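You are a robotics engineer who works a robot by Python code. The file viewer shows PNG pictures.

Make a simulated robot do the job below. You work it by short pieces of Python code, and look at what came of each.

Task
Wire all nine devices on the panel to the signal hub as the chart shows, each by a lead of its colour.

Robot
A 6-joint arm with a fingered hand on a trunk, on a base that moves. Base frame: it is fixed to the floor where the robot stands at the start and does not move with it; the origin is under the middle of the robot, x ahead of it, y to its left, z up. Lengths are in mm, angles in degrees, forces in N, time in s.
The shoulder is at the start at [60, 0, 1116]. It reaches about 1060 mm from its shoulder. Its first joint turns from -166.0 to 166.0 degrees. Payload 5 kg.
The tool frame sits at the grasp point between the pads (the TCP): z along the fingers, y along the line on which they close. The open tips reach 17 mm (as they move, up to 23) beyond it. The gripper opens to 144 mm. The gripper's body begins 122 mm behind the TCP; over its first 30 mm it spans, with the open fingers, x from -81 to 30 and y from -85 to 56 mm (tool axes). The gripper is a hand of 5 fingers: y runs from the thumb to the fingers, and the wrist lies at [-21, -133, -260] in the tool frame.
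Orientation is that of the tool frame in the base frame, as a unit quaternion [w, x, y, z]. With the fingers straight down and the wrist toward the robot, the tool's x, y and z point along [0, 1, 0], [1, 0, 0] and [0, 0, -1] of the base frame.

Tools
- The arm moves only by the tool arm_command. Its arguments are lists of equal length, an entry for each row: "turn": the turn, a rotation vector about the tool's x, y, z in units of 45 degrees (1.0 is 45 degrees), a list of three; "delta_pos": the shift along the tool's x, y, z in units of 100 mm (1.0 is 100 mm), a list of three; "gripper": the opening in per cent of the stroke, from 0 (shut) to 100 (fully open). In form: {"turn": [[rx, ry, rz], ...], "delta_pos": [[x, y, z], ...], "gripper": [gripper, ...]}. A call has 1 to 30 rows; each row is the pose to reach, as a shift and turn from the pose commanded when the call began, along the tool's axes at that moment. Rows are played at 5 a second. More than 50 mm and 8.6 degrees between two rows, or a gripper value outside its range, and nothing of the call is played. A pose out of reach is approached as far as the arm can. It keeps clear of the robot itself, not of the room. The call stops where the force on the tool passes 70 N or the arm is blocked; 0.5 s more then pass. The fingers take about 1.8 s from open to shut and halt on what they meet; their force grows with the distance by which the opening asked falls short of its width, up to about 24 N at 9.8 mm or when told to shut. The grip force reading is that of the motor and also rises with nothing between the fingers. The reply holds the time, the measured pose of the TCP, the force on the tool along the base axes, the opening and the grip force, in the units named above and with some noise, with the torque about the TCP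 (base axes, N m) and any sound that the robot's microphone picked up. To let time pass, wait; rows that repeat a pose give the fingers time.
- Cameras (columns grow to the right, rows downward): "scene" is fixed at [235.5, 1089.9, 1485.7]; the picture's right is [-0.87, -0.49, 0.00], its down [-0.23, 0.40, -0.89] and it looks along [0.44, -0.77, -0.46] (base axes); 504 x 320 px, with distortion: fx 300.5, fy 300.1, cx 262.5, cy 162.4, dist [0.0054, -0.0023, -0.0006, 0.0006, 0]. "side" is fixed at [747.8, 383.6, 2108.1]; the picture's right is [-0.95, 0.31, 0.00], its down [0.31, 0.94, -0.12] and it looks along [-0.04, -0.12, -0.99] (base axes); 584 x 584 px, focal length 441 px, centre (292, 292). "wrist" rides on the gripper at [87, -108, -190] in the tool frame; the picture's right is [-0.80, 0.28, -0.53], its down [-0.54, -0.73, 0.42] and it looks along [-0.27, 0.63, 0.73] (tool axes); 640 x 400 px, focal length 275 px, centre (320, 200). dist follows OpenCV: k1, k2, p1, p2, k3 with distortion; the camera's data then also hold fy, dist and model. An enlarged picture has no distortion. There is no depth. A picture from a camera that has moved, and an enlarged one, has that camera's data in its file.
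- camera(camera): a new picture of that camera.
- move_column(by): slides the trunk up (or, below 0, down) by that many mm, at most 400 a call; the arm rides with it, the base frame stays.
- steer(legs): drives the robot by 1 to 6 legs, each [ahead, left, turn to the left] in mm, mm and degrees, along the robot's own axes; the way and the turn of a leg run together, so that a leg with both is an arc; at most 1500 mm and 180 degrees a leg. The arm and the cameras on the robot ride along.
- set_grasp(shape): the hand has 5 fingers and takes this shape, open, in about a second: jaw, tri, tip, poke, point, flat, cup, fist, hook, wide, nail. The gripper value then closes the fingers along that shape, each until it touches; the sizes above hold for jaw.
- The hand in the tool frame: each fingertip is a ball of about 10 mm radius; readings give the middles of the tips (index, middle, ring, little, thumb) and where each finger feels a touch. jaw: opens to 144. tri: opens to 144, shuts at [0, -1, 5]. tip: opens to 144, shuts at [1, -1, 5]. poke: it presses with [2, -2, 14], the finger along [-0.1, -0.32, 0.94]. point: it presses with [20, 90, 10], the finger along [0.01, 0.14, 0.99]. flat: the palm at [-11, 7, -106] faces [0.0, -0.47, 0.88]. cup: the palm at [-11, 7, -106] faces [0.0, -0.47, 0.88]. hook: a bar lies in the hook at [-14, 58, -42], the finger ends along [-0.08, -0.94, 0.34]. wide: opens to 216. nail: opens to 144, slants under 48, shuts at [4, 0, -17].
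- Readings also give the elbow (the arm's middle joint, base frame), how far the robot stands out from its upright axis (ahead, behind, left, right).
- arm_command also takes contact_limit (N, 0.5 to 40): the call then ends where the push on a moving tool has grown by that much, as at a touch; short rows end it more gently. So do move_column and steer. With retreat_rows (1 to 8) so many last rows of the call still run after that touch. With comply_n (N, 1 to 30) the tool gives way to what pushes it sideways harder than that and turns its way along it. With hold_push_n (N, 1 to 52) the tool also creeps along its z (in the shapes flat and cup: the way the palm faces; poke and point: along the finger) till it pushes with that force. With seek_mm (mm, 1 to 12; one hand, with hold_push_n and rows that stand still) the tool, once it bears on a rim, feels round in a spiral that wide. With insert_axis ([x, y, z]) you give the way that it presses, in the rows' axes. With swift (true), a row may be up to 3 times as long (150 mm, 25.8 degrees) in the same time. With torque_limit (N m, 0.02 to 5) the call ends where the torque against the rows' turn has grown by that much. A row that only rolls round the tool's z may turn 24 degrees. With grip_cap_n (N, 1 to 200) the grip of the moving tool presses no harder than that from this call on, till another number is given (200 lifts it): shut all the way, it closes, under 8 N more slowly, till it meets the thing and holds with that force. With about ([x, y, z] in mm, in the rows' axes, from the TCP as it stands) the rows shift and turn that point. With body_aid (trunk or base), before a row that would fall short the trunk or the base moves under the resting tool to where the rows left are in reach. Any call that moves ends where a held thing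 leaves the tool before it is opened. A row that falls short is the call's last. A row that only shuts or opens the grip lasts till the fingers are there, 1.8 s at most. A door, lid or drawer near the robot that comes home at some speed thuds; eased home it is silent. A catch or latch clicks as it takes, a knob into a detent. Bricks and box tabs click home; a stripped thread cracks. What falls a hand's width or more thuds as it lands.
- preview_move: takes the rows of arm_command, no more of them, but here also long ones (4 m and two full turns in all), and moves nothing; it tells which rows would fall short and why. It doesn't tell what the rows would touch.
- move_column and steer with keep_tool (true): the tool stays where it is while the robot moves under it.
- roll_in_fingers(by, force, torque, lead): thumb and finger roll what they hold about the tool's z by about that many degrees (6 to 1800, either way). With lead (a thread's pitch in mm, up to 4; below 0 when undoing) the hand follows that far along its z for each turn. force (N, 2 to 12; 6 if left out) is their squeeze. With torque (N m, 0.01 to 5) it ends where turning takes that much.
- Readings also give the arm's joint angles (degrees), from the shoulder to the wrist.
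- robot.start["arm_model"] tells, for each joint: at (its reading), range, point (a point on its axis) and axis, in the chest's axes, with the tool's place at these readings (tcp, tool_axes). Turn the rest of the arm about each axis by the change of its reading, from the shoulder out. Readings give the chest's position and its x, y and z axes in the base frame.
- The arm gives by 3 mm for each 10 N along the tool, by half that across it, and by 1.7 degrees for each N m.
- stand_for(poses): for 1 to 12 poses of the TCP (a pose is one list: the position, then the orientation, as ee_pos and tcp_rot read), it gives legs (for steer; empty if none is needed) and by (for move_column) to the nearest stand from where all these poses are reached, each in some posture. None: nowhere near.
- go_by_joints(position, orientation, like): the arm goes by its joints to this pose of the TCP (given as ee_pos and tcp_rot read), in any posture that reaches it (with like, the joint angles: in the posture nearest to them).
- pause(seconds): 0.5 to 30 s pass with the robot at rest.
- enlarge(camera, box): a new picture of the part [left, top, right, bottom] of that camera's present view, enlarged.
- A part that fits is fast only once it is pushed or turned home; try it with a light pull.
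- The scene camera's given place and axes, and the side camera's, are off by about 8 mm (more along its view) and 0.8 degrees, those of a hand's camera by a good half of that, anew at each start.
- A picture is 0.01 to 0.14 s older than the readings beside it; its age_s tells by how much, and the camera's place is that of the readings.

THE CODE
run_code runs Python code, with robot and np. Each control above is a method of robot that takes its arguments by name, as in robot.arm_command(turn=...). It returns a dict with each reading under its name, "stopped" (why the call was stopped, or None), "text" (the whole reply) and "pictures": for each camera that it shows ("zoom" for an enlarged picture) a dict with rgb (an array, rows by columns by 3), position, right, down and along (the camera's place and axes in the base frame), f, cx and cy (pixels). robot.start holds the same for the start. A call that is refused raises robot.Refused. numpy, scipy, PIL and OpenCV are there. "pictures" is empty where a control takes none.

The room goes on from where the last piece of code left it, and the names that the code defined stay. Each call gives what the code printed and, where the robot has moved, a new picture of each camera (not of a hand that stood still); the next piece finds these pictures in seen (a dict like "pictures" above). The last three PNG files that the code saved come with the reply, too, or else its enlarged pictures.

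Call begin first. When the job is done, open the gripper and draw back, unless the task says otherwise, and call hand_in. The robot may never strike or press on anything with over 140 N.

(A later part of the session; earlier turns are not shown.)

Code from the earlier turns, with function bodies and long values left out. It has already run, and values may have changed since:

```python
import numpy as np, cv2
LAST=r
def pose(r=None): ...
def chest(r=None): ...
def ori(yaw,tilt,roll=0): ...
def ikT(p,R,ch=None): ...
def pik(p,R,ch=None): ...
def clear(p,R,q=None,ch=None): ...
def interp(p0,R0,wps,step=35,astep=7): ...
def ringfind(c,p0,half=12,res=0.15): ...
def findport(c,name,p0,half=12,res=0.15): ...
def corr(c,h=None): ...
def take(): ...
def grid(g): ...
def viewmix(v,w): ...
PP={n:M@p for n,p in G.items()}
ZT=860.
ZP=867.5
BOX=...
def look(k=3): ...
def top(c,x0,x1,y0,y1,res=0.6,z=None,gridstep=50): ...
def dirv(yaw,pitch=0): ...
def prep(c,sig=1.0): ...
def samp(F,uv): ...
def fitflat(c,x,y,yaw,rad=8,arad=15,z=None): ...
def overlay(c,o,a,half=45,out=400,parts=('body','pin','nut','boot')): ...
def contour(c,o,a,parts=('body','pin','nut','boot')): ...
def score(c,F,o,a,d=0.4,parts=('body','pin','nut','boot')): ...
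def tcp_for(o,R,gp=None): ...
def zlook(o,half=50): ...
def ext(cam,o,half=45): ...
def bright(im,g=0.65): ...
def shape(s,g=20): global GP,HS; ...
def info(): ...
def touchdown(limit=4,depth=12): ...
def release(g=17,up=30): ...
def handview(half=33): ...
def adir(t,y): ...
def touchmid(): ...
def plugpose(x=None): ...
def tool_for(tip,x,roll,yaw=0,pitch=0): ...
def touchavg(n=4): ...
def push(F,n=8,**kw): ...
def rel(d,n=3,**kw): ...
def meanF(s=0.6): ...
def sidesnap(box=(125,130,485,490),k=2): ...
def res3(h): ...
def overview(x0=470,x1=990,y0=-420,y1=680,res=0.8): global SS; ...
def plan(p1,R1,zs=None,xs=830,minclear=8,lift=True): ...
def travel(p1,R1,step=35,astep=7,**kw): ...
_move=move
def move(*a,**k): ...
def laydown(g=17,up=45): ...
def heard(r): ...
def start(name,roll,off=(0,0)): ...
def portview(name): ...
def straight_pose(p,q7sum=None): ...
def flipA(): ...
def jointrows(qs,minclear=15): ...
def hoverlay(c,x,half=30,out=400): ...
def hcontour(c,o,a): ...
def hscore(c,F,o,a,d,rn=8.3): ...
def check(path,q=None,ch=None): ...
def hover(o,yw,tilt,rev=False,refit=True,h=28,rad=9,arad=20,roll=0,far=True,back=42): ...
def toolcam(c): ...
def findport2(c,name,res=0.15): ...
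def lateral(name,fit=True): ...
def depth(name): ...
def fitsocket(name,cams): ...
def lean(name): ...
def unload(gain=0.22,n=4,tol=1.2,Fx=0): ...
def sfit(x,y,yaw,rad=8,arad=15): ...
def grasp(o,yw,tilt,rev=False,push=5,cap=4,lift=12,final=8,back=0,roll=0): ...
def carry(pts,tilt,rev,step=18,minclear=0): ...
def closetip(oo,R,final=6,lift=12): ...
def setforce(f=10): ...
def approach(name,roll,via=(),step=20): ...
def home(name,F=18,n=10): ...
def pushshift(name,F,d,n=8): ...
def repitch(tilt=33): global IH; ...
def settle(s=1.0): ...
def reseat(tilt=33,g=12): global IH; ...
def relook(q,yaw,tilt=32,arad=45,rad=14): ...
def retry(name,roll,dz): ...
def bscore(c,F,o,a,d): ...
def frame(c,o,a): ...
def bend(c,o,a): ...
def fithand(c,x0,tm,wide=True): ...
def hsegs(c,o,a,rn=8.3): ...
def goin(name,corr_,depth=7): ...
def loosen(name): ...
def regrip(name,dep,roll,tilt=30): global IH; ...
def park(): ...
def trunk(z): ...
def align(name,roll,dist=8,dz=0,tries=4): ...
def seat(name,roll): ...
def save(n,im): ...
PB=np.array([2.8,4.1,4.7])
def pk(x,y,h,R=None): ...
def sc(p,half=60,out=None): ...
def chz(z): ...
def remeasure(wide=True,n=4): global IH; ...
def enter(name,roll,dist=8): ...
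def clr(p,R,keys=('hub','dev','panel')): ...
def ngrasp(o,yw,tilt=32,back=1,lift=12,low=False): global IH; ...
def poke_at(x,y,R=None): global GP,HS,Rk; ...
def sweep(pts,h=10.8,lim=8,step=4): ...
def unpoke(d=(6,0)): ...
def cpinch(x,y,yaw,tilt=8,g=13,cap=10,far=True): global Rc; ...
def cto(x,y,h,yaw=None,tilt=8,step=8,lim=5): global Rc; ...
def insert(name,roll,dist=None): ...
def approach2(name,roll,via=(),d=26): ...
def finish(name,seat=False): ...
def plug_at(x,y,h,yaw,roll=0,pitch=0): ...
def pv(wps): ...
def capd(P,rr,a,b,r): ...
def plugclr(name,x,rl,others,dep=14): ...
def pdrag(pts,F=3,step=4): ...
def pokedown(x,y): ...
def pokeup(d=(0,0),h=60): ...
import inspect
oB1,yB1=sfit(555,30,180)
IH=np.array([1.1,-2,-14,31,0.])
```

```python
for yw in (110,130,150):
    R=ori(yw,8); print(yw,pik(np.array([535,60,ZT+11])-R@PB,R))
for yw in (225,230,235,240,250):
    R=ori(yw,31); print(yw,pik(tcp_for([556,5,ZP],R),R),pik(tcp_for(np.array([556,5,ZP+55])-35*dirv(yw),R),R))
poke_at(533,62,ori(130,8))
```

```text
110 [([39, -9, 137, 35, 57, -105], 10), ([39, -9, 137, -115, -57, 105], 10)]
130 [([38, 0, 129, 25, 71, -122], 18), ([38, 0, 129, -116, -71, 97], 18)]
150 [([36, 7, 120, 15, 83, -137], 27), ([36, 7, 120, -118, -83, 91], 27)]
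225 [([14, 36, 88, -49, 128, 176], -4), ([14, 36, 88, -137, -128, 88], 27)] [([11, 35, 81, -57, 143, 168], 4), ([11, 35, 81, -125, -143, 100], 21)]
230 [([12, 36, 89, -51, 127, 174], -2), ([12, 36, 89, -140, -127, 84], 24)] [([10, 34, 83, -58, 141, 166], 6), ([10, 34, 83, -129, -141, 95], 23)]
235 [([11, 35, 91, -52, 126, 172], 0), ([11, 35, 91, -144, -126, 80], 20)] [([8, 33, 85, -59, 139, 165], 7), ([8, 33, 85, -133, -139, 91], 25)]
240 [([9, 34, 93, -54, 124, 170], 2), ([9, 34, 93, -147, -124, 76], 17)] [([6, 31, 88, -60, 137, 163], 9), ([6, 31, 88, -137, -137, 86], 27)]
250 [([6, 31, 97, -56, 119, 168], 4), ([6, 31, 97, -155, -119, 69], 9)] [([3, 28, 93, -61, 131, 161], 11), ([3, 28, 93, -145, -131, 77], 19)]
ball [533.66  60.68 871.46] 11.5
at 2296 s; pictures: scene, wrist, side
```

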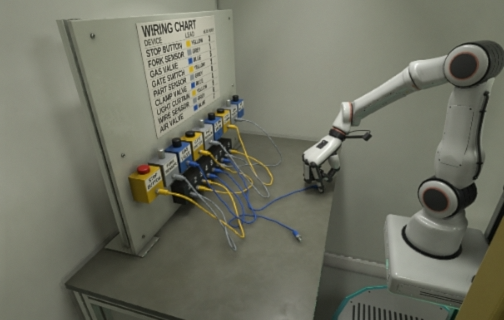

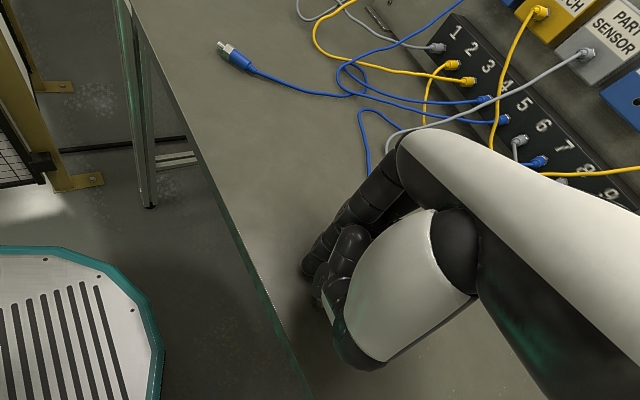

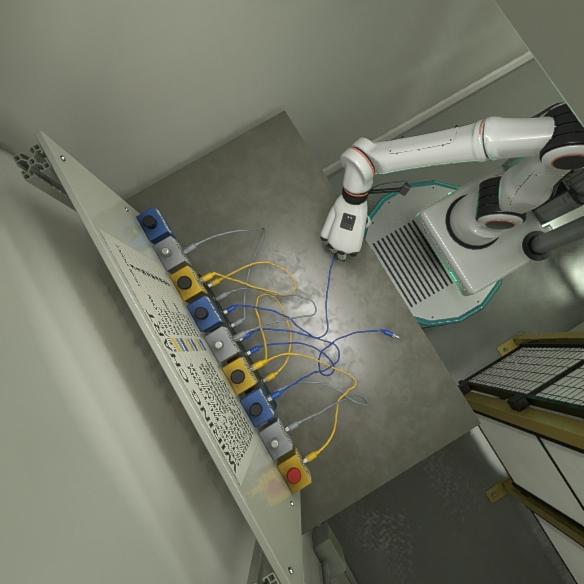

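```python
print(LAST['trunk travel left (down, up)'])
sweep([(536,30),(542,5),(552,-20)],h=11.8)
p,R=pose(); move([(p+[-3,8,6],R),(p+[0,10,70],R)],step=20,force=True); settle(0.6)
for z in (900,950,1000):
  for yw in (230,245,260):
    R=ori(yw,31); print(z,yw,pik(tcp_for([565,-25,ZP],R),R,ch=chz(z)))
```

```text
[-410.0, 180.0]
ball [549.9 -19.7 869.4] F [ 0.  -0.1  0.2] 
900 230 [([14, 31, 78, -77, 159, 145], 5), ([14, 31, 78, -118, -159, 105], 5)]
900 245 [([10, 27, 85, -76, 148, 145], 16), ([10, 27, 85, -135, -148, 85], 16)]
900 260 [([6, 21, 93, -74, 136, 144], 28), ([6, 21, 93, -152, -136, 67], 12)]
950 230 [([14, 34, 82, -64, 144, 159], 13), ([14, 34, 82, -130, -144, 93], 20)]
950 245 [([10, 29, 88, -66, 136, 156], 16), ([10, 29, 88, -144, -136, 78], 20)]
950 260 [([6, 24, 96, -67, 127, 153], 19), ([6, 24, 96, -158, -127, 63], 6)]
1000 230 [([14, 37, 84, -56, 134, 167], 5), ([14, 37, 84, -137, -134, 86], 27)]
1000 245 [([10, 33, 90, -60, 127, 163], 9), ([10, 33, 90, -150, -127, 73], 14)]
1000 260 [([6, 28, 98, -62, 118, 161], 11), ([6, 28, 98, -162, -118, 60], 2)]
at 2305 s; pictures: scene, wrist, side
```

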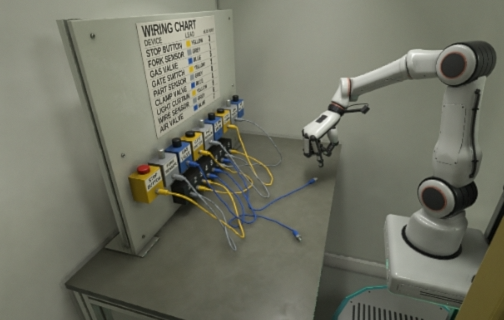

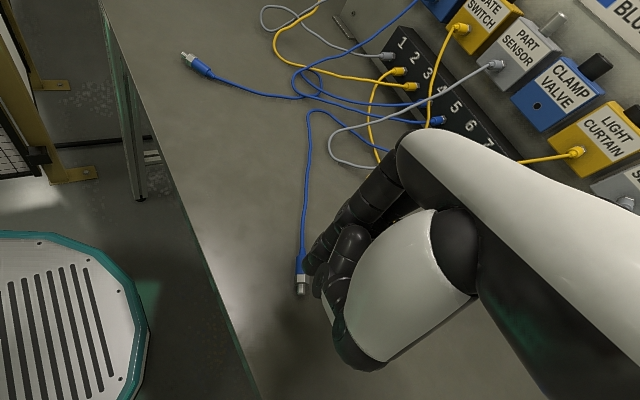

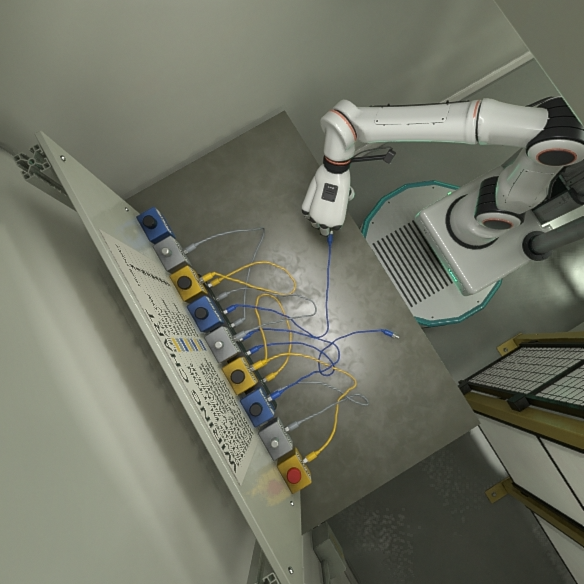

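```python
v=look(); save('a',top(v,480,900,-150,350,0.6))
o,yw,s_=fitflat(v,570,-10,230,30,35); print(o,yw,s_)
save('b',overlay(v,o,dirv(yw),half=55))
for z in (920,950,975):
    R=ori(yw,31); print(z,pik(tcp_for(o,R),R,ch=chz(z)),pik(tcp_for(o-35*dirv(yw)+[0,0,30],R),R,ch=chz(z)),pik(tcp_for(o-35*dirv(yw)+[0,0,55],R),R,ch=chz(z)))
```

```text
[574.46  -1.33 867.5 ] 238.71672077466917 0.792517952998911
920 [([9, 30, 82, -71, 149, 151], 15), ([9, 30, 82, -129, -149, 93], 15)] [([6, 31, 76, -84, 165, 139], -1), ([6, 31, 76, -113, -165, 110], -1)] []
950 [([9, 32, 84, -65, 141, 158], 14), ([9, 32, 84, -135, -141, 88], 23)] [([6, 33, 79, -72, 153, 150], 11), ([6, 33, 79, -123, -153, 99], 11)] [([6, 32, 77, -81, 163, 141], 1), ([6, 32, 77, -115, -163, 107], 1)]
975 [([9, 34, 85, -61, 136, 162], 10), ([9, 34, 85, -139, -136, 84], 25)] [([6, 34, 80, -67, 146, 156], 16), ([6, 34, 80, -129, -146, 94], 18)] [([6, 33, 79, -72, 153, 150], 11), ([6, 33, 79, -123, -153, 99], 11)]
at 2306 s; pictures: scene, wrist, side, a.png, b.png
```

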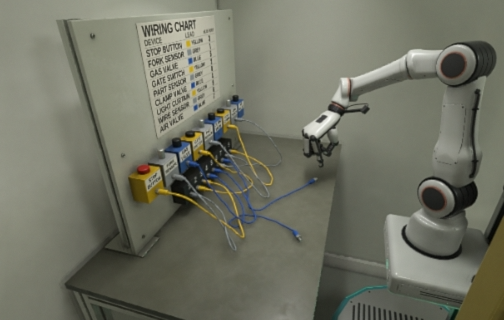

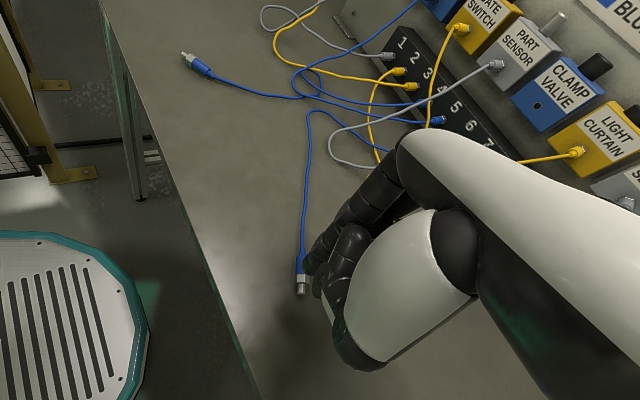

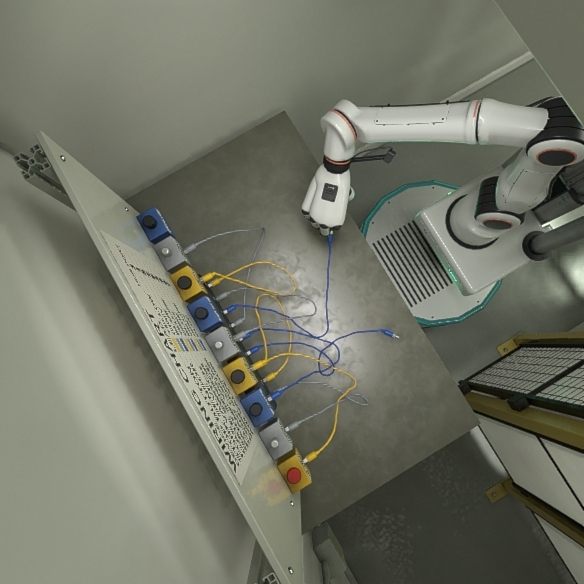

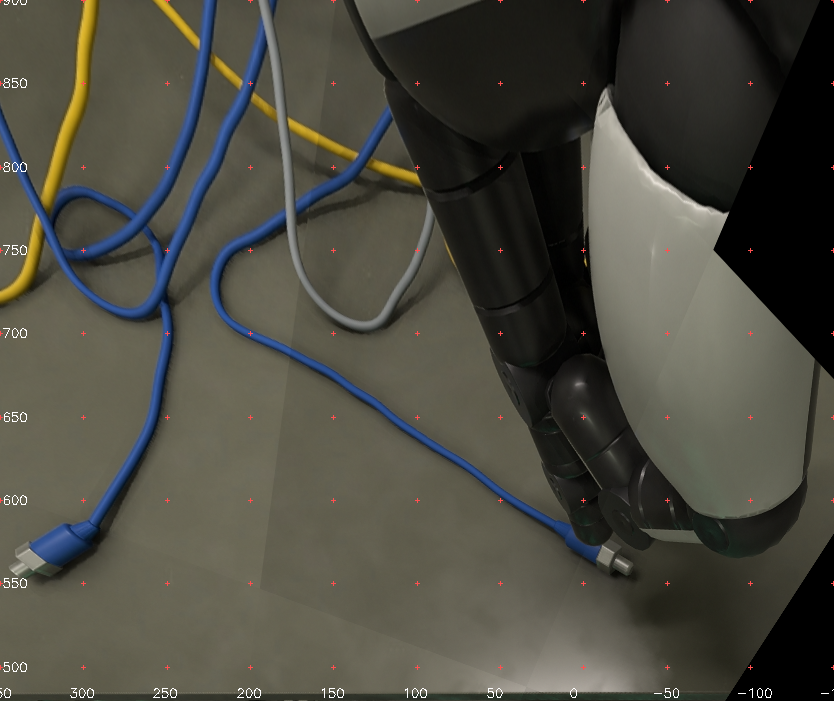

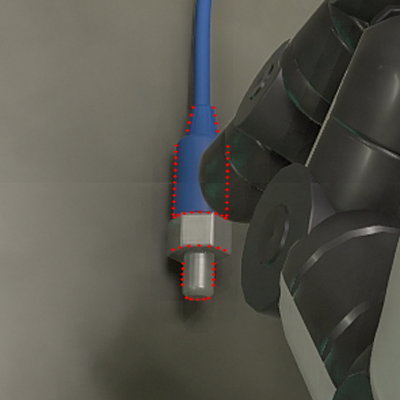

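```python
oB1,yB1=o,yw
p,R=pose(); move([(p+[20,-20,70],R)],step=20,force=True); shape('nail',15)
travel([650,-150,1030],ori(20,10))
trunk(975)
travel([620,-120,990],ori(-70,25))
print(LAST['joint angles'])
R=ori(yB1,31)
wps=[(np.array([600,-50,960.]),ori(-100,30)),(tcp_for(oB1-35*dirv(yB1)+[0,0,50],R),R),(tcp_for(oB1-35*dirv(yB1)+[0,0,30],R),R),(tcp_for(oB1,R),R)]
p0,R0=pose(); print(check(interp(p0,R0,wps)))
pv(wps)
```

```text
[12.2, 17.4, 0.0, 90.0, -77.3, 117.5, 120.6]
{'ok': True, 'margin': 7, 'jump': 6, 'q6': 123, 'clear': (-1.5, 'table', 3), 'q': array([ 10.,  35.,   0.,  87., -58., 131., 165.])}
every row is in reach
fingertips at the last pose, as now bent (base frame): [[536.0, 135.0, 867.0], [574.0, 165.0, 903.0], [587.0, 187.0, 901.0], [594.0, 205.0, 900.0], [578.0, 123.0, 869.0]]
at 2320 s; pictures: scene, wrist, side
```

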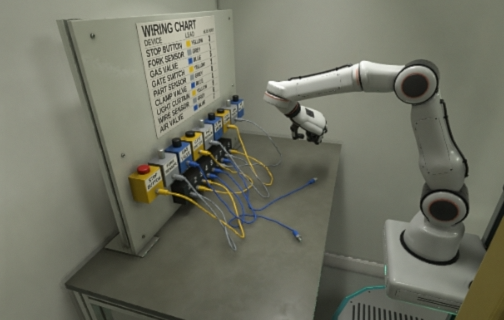

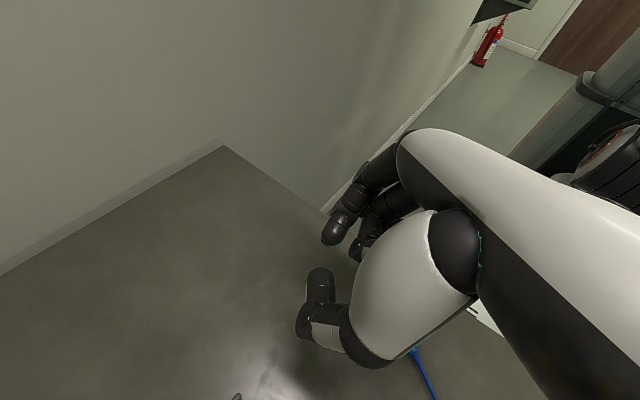

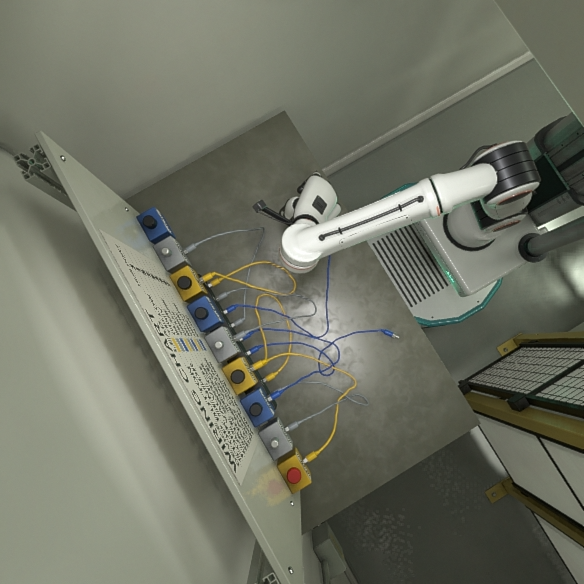

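```python
move(wps[:2],step=20,astep=5,contact_limit=6)
o,yw,im=hover(oB1,yB1,31,back=35,h=30,far=False); save('a',im); print(LAST['joint angles'],chest()[0])
```

```text
fit [574.78  -1.76 867.5 ] 237.1 1.05
[7.2, 34.2, 0.0, 83.0, -61.4, 139.2, 161.7] [112.34 165.72 977.3 ]
at 2330 s; pictures: scene, wrist, side, a.png
```

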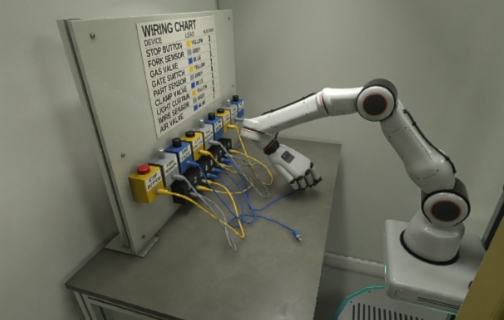

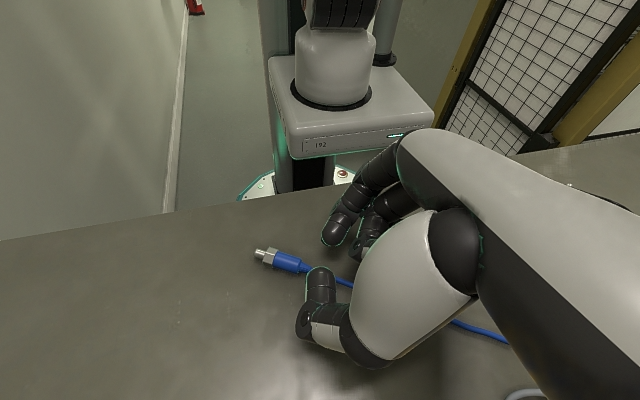

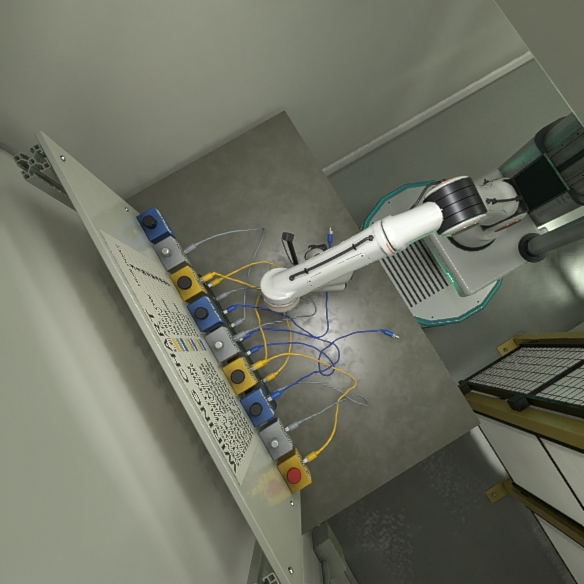

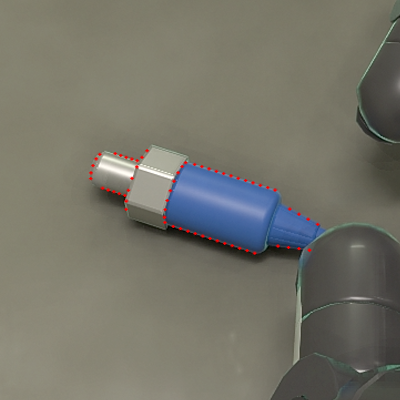

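```python
ok=ngrasp(o,yw,tilt=31,back=0.5); print(ok,LAST['joint angles'])
if ok:
    setforce(); save('a',remeasure(n=3))
```

```text
pinch centre [575.4   -0.47 871.87] err [-0.92 -0.17] None
  w 7.5 gf 8.8 touch [[3.3, 6.4, -14.0], None, None, None, [2.7, -8.0, -14.1]] meanF [-0.1  0.1 -0.1] snd []
True [10.6, 34.4, 0.0, 85.3, -59.7, 134.4, 163.5]
  bend -4.0 +- 0.7 k 0.64 in hand [  1.74  -1.1  -13.33  28.77  -0.95] 1.04 touch [  3.05  -1.1  -14.25] 13.2 w 7.5 9.1
at 2343 s; pictures: scene, wrist, side, a.png
```

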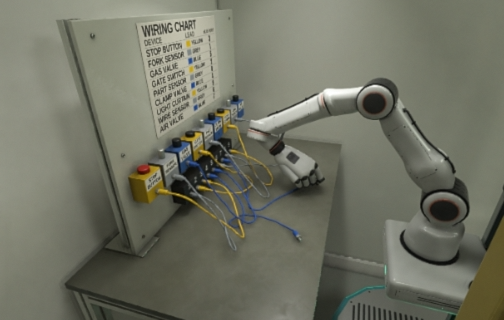

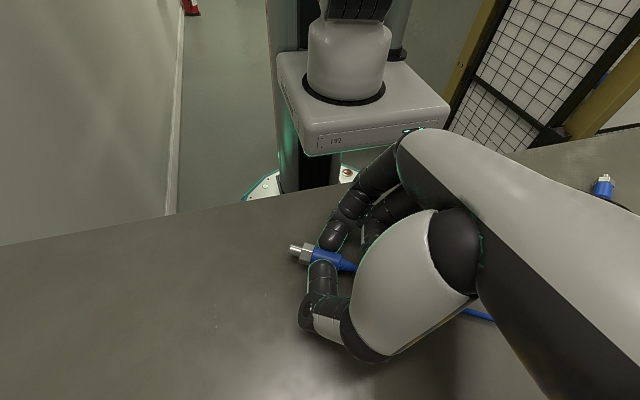

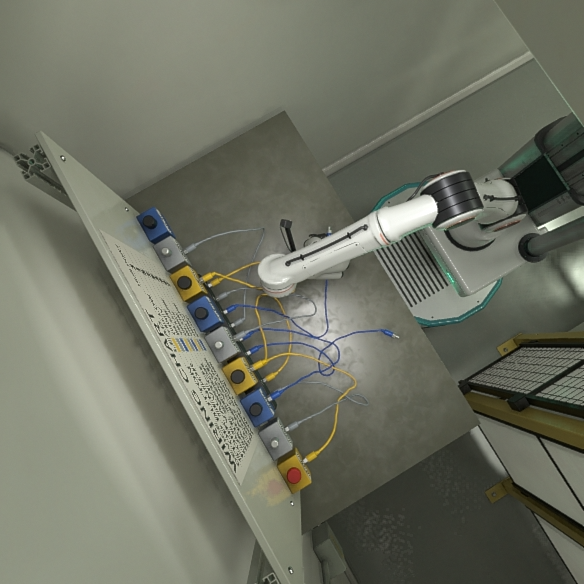

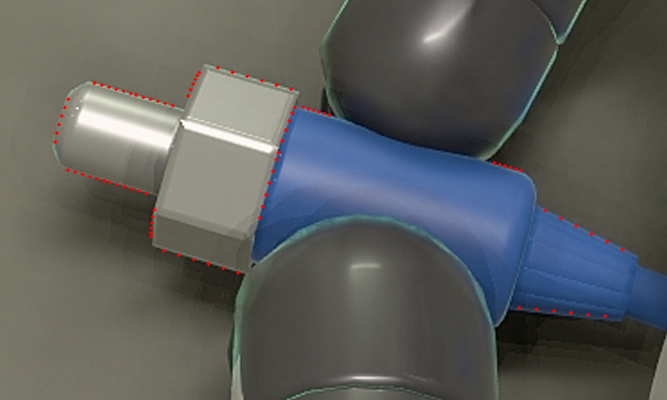

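```python
move([plug_at(590,-60,20,248),plug_at(610,-130,20,260)],step=10,astep=3,minclear=0); settle(0.8); info()
print(LAST['joint angles'])
save('a',sc(np.array([760,40,890.]),220)); save('b',overview(520,960,-300,330,0.8))
```

```text
w 7.5 gf 8.8 touch [[3.2, 5.5, -13.7], None, None, None, [2.5, -7.5, -13.6]] meanF [-0.1 -0.4 -0.3] snd []
[16.6, 35.9, 0.0, 81.4, -70.5, 124.4, 144.7]
at 2347 s; pictures: scene, wrist, side, a.png, b.png
```

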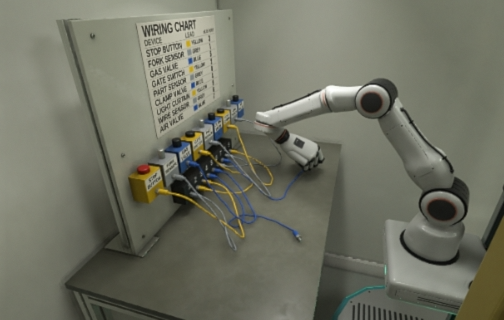

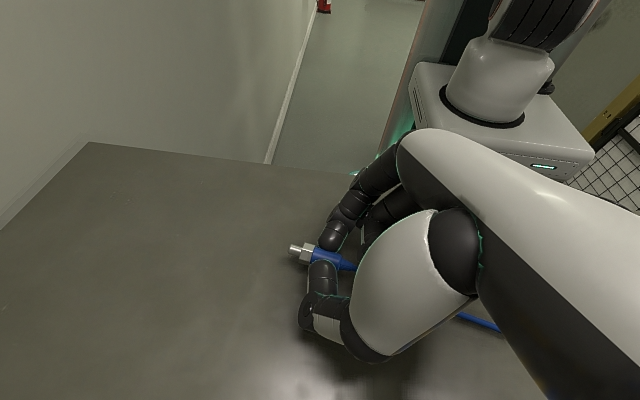

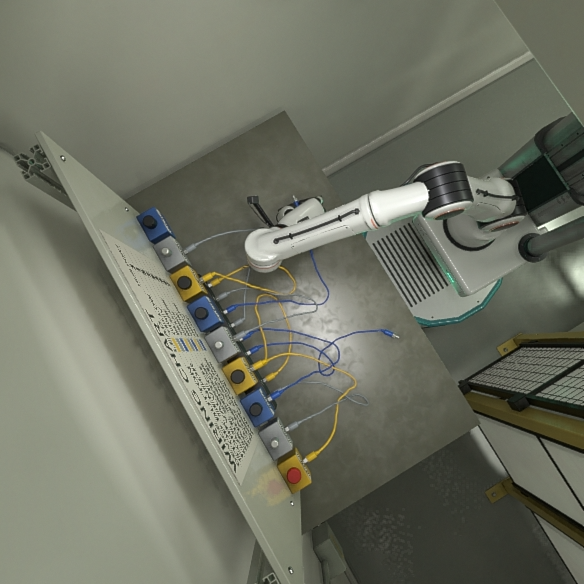

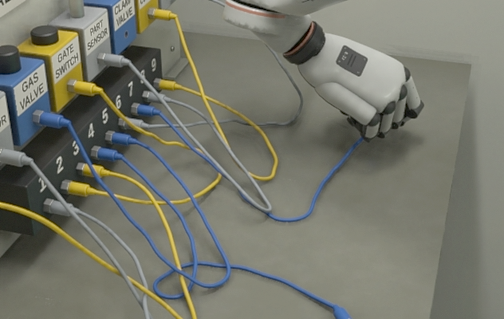

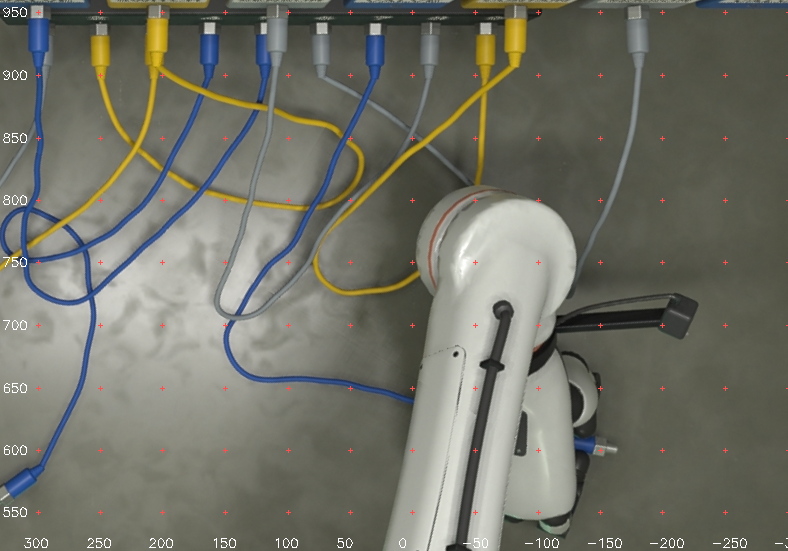

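```python
w=[plug_at(625,-200,20,268),plug_at(640,-270,20,275)]
print([clear(*x) for x in w])
move(w,step=10,astep=3,minclear=0); settle(0.8); info()
print(LAST['joint angles'])
save('a',sc(np.array([760,-20,890.]),220)); save('b',overview(520,960,-400,230,0.8))
```

```text
[(15.2, 'table', 3), (15.2, 'table', 3)]
  w 7.0 gf 8.7 touch [[2.6, 5.8, -14.2], None, None, None, [3.3, -8.0, -14.6]] meanF [-0.   0.4 -0.3] snd []
[25.5, 42.1, 0.0, 71.6, -75.2, 111.2, 131.7]
at 2352 s; pictures: scene, wrist, side, a.png, b.png
```

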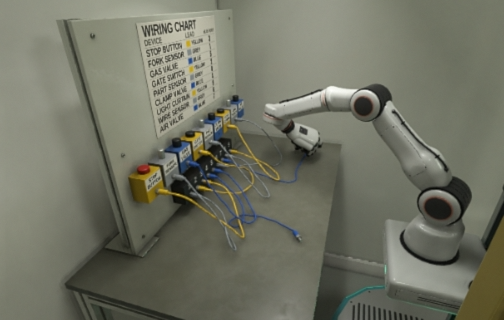

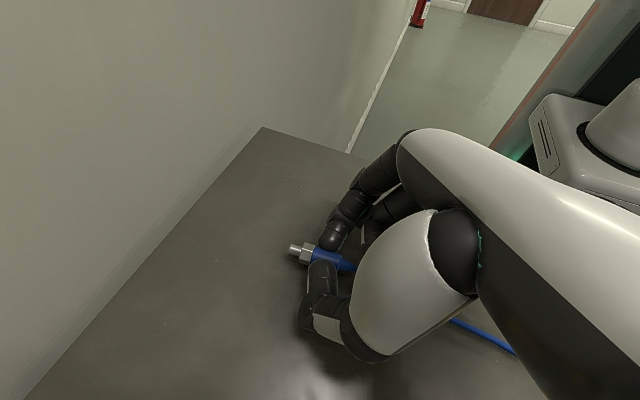

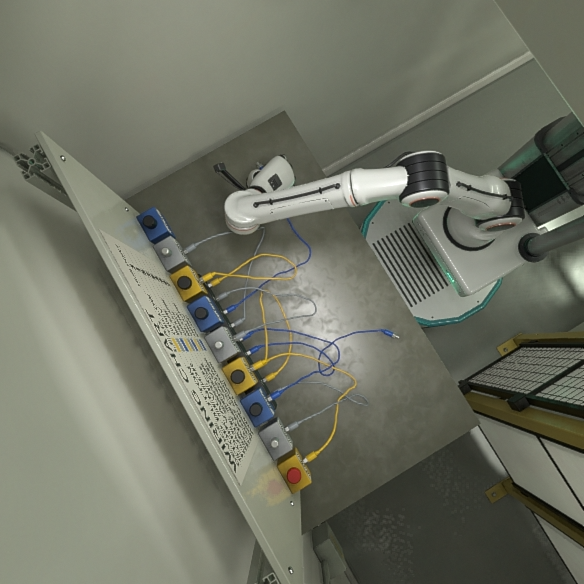

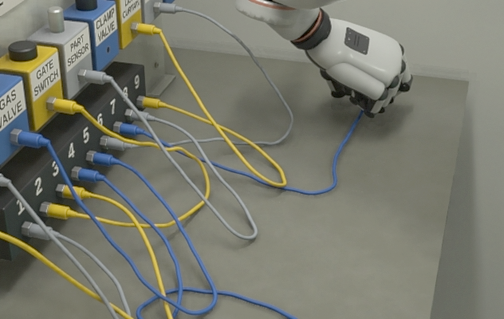

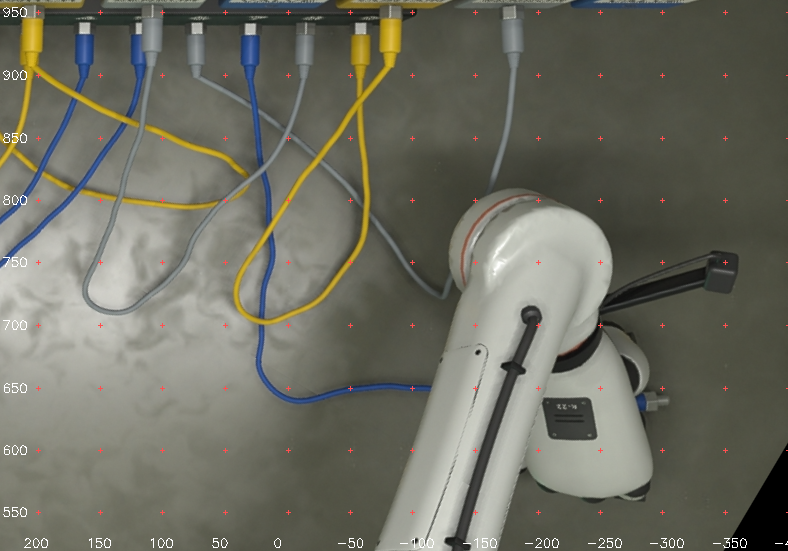

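```python
w=[plug_at(680,-305,22,295),plug_at(730,-320,24,320),plug_at(790,-325,28,340)]
print([clear(*x) for x in w]); p0,R0=pose(); print(check(interp(p0,R0,w)))
```

```text
[(17.2, 'table', 3), (19.2, 'table', 3), (23.2, 'table', 3)]
{'ok': True, 'margin': 41, 'jump': 7, 'q6': 49, 'clear': (14.1, 'table', 3), 'q': array([ 30.,  36.,   0.,  81., -65.,  49., 111.])}
at 2352 s; pictures: none, as the robot has not moved
```

```python
print(BOX)
move(w[:2],step=10,astep=3,minclear=0,contact_limit=5); settle(0.8); info()
print(LAST['joint angles'])
save('a',sc(np.array([780,-90,890.]),200)); save('b',overview(520,960,-400,230,0.8))
```

```text
{'table': ([480, -410, 0], [1060, 660, 860.0]), 'panel': ([990, -260, 860.0], [1060, 520, 1560]), 'dev': ([935, -240, 1026], [995, 487, 1102]), 'hub': ([935, -78, 905], [995, 323, 980]), 'wall': ([-900, -600, 0], [1500, -430, 2500]), 'fence': ([-700, 690, 0], [330, 1000, 2200]), 'knob1': ([944, np.float64(431.75569799829617), 1095], [982, np.float64(469.75569799829617), 1116]), 'knob2': ([955, np.float64(360.836608938894), 1095], [971, np.float64(376.836608938894), 1136]), 'knob3': ([950, np.float64(273.917519879492), 1095], [976, np.float64(299.917519879492), 1132]), 'knob4': ([944, np.float64(185.99843082008985), 1095], [982, np.float64(223.99843082008985), 1116]), 'knob5': ([955, np.float64(115.0793417606877), 1095], [971, np.float64(131.0793417606877), 1136]), 'knob6': ([950, np.float64(28.160252701285586), 1095], [976, np.float64(54.160252701285586), 1132]), 'knob7': ([944, np.float64(-59.75883635811653), 1095], [982, np.float64(-21.758836358116532), 1116]), 'knob8': ([955, np.float64(-130.67792541751862), 1095], [971, np.float64(-114.67792541751864), 1136]), 'knob9': ([950, np.float64(-217.59701447692078), 1095], [976, np.float64(-191.59701447692078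), 1132])}
  w 6.9 gf 9.1 touch [[3.3, 6.1, -14.0], None, None, None, [3.3, -8.7, -14.1]] meanF [ 0.1 -0.   0.1] snd []
[28.2, 34.5, 0.0, 82.9, -71.2, 66.9, 121.8]
at 2358 s; pictures: scene, wrist, side, a.png, b.png
```

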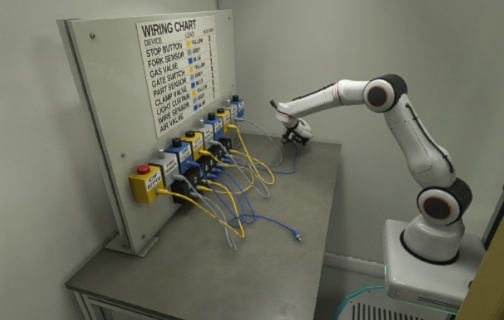

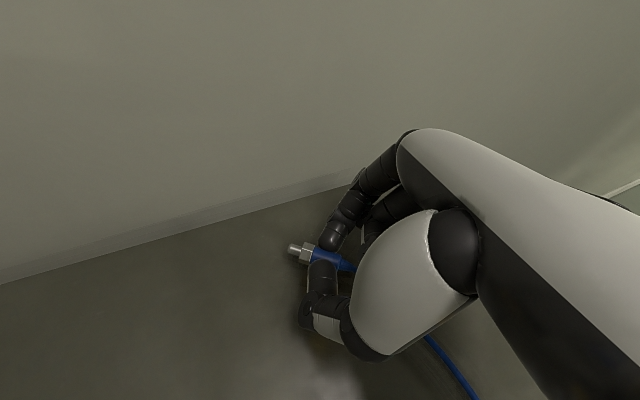

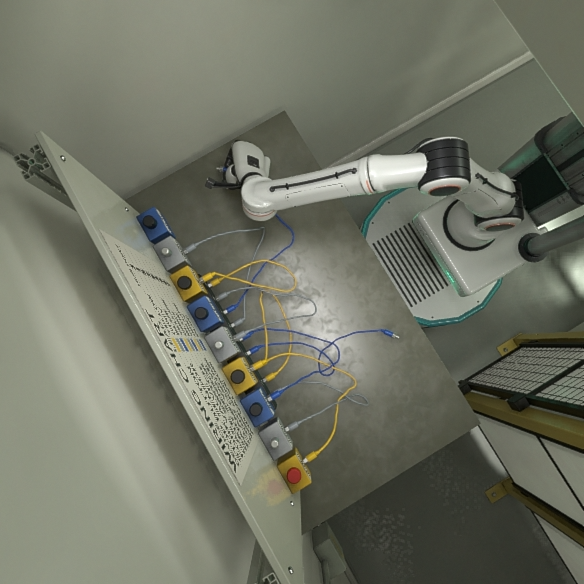

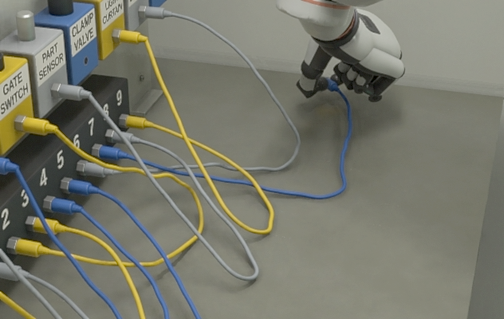

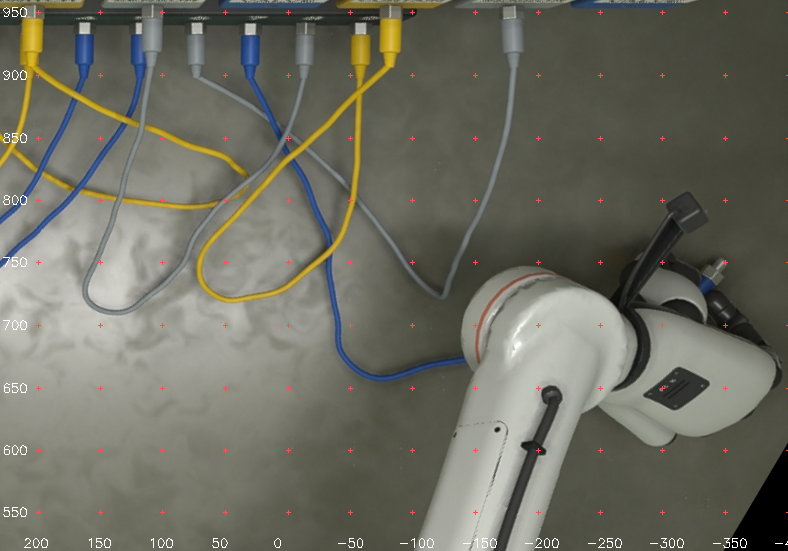

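```python
name='d9'
for r_ in (0,6,12,18):
    T_=tool_for(PP[name]+[16,0,0],IH,r_); print(r_,clr(*T_),clear(*T_),plugclr(name,IH,r_,['d8']),pik(*T_))
roll=8
w=[plug_at(735,-305,90,335),plug_at(760,-260,165,352,4),plug_at(800,-210,195,360,roll)]
p0,R0=pose(); print(check(interp(p0,R0,w)))
move(w,step=12,astep=3,minclear=0); settle(0.8); info()
save('a',sc(np.array([790,-110,930.]),200)); save('b',remeasure(n=2))
```

```text
0 [('hub', 96.7, 3), ('dev', 4.6, 3), ('panel', 56.4, 18)] (4.6, 'dev', 3) [('d8', 15.4, 3), ('dev', 6.6, 3)] [([21, 37, 57, -50, 61, 76], 55), ([21, 37, 57, 163, -61, -71], 1)]
6 [('hub', 100.8, 3), ('dev', 4.6, 3), ('panel', 56.4, 18)] (4.6, 'dev', 3) [('d8', 17.9, 3), ('dev', 6.6, 3)] [([22, 39, 52, -42, 66, 69], 50), ([22, 39, 52, 173, -66, -75], -9)]
12 [('hub', 105.3, 3), ('dev', 4.6, 3), ('panel', 56.4, 18)] (4.6, 'dev', 3) [('d8', 21.2, 3), ('dev', 6.6, 3)] [([24, 42, 45, -37, 72, 63], 43), ([24, 42, 45, -177, -72, -78], -13)]
18 [('hub', 109.9, 3), ('dev', 4.6, 3), ('panel', 56.4, 18)] (4.6, 'dev', 3) [('d8', 25.1, 3), ('dev', 6.6, 3)] [([26, 46, 38, -32, 79, 57], 36), ([26, 46, 38, -168, -79, -78], -4)]
{'ok': True, 'margin': 53, 'jump': 10, 'q6': 50, 'clear': (42.1, 'table', 3), 'q': array([ 28.,  18.,   0.,  80., -36.,  55.,  69.])}
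  w 6.6 gf 9.1 touch [[2.7, 6.5, -14.0], None, None, None, [2.6, -8.9, -15.5]] meanF [ 0.4  0.1 -0.5] snd []
  bend -2.7 +- 0.7 k 0.65 in hand [  1.96  -1.4  -13.22  26.98  -0.55] 0.93 touch [  2.9   -1.25 -14.82] 14.3 w 6.6 8.6
at 2365 s; pictures: scene, wrist, side, a.png, b.png
```

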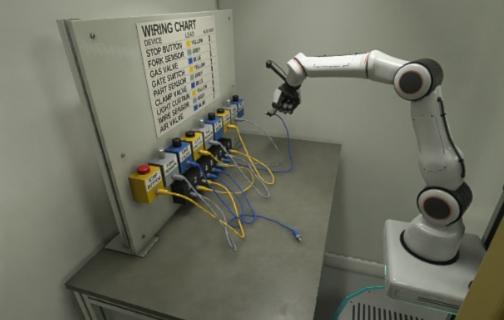

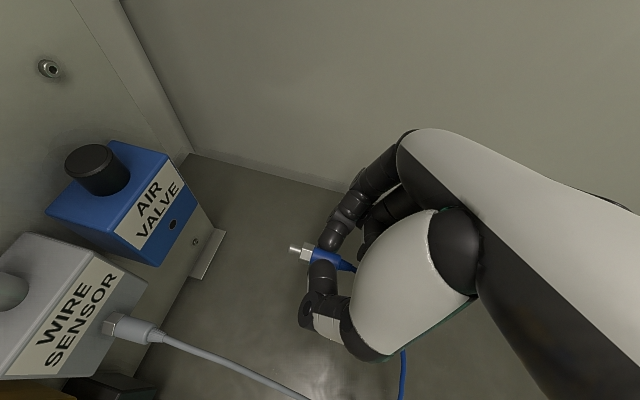

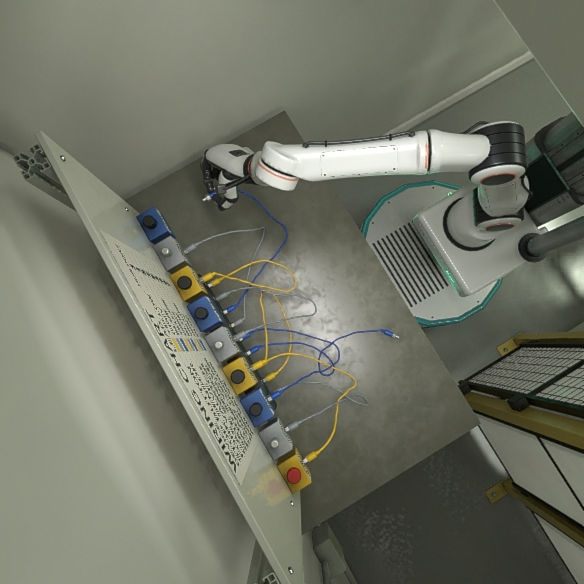

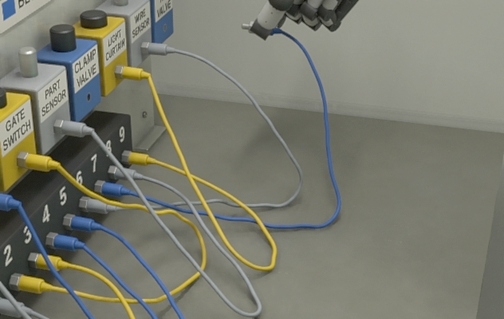

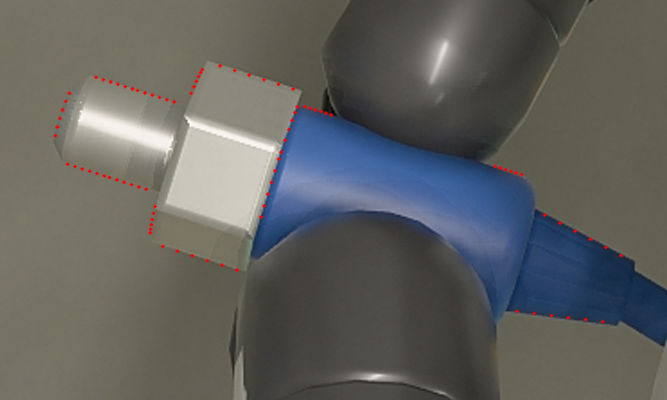

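```python
roll=6
save('a',approach(name,roll,step=12)); info()
save('b',sc(np.array([790,-110,930.]),200))
```

```text
bend -1.9 +- 0.7 k 0.65 in hand [  1.89  -1.43 -12.99  26.25  -0.78] 1.04 touch [  3.5   -1.   -14.45] 14.0 w 7.2 8.7
  w 7.2 gf 8.7 touch [[3.5, 5.6, -13.6], None, None, None, [3.2, -8.3, -15.3]] meanF [ 0.1 -0.  -0.6] snd []
at 2368 s; pictures: scene, wrist, side, a.png, b.png
```

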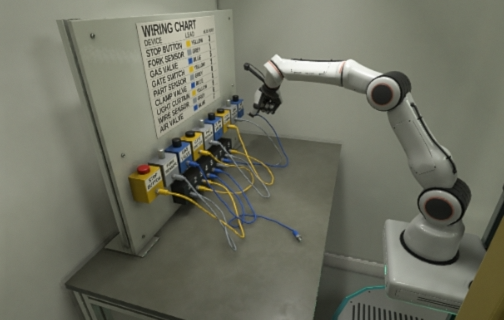

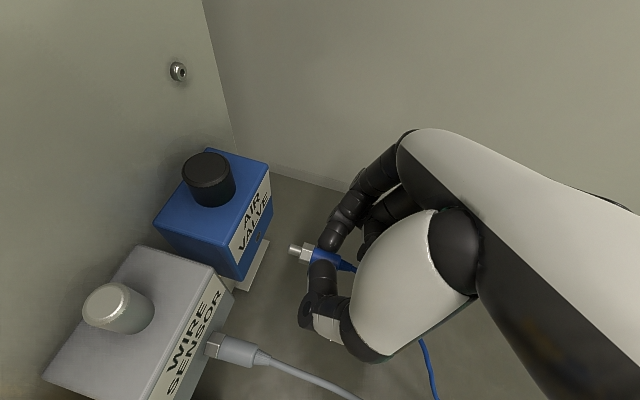

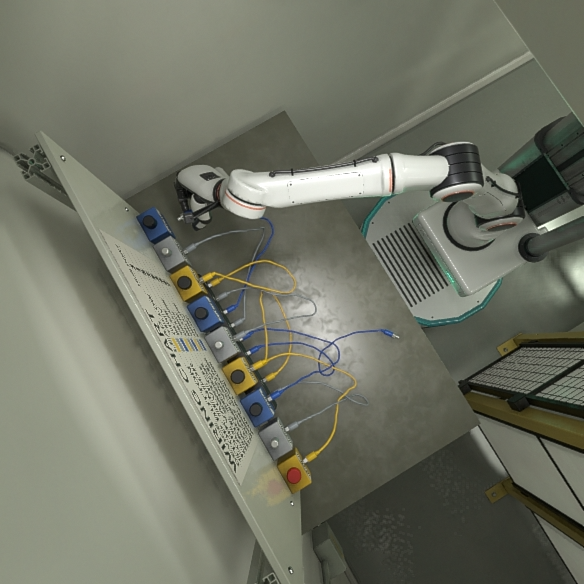

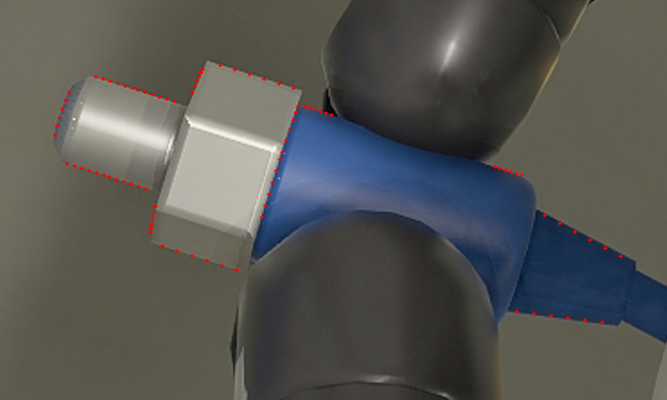

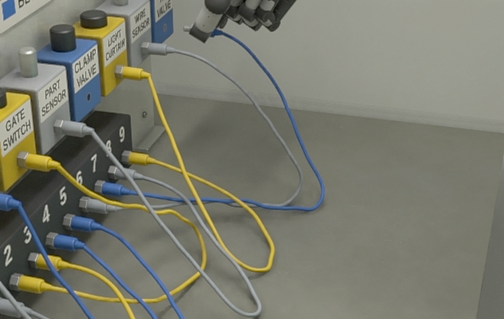

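```python
res=insert(name,roll); print(res)
```

```text
clear [('hub', 101.3, 3), ('dev', 4.6, 3), ('panel', 48.0, 18)] (4.6, 'dev', 3)
  bend -1.7 +- 0.7 k 0.67 in hand [  2.13  -1.72 -13.47  25.99  -0.88] 1.06 touch [  3.7  -1.3 -14.7] 13.6 w 7.2 8.8
 lateral -1.38 along [ 0.    0.93 -0.36] score 0.58 port seen [ 0.   -0.66 -0.6 ] tip [-7.61 -1.4   1.29] dir [1.   0.01 0.  ]
after [5.43 0.43 1.18] F [-4.43 -0.07 -0.42]  []
 deepen [8.45 0.15 0.38] [-6.51  2.01 -0.1 ] []
entered True
  w 6.0 gf 16.0 touch [[3.5, 5.7, -14.3], None, None, None, [6.2, -7.4, -11.9]] meanF [-5.9  1.5  0.2] snd []
 push [13.91  0.89  1.28] [-24.99   2.88  -3.2 ] ['heard: snap'] None
  w 6.1 gf 24.1 touch [[6.5, 6.5, -9.1], None, None, None, [7.5, -9.1, -11.0]] meanF [-22.1   3.2  -2.9] snd ['heard: snap']
snap True
 pull [ 3.61 -2.82 -1.11] moved -0.7 FAST
True
at 2387 s; pictures: scene, wrist, side, b.png, c.png
```

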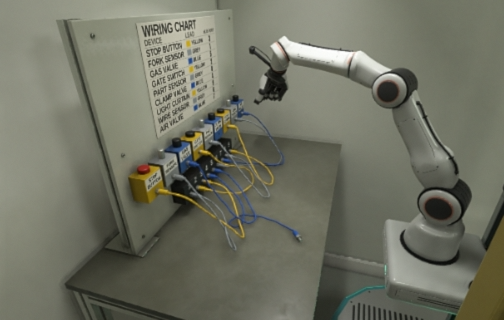

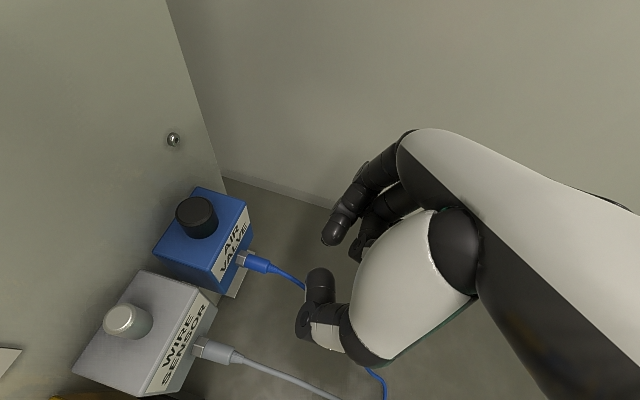

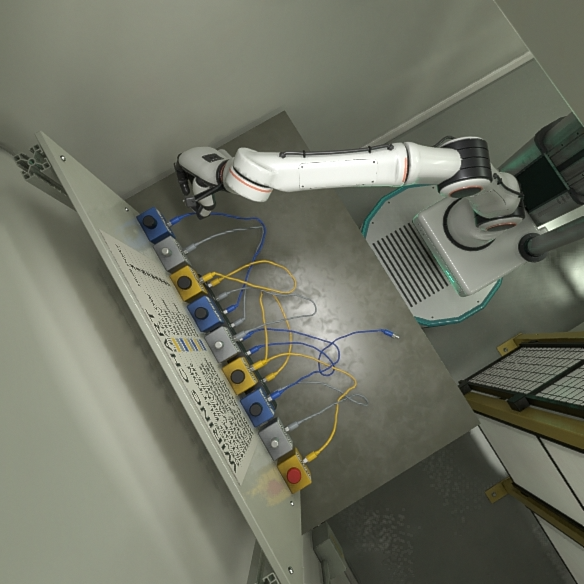

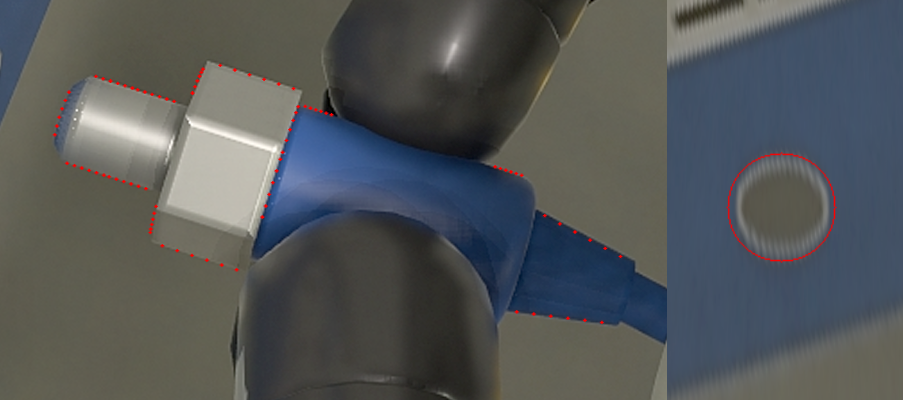

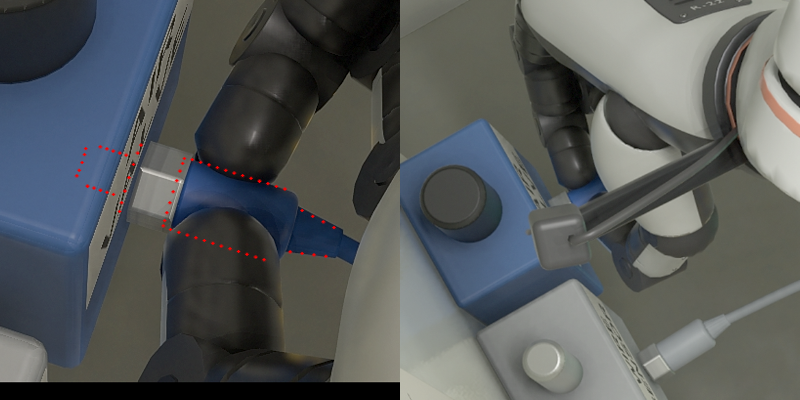

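```python
p,R=pose(); move([(p+[-70,0,30],R)]); trunk(1000); park()
save('a',overview(480,970,-260,520,0.7)); oB2,yB2=sfit(574,312,125)
save('b',sc(np.array([760,250,890.]),170))
```

```text
sfit [574.41 313.25 867.5 ] 127.6 0.74
at 2395 s; pictures: scene, wrist, side, a.png, b.png
```

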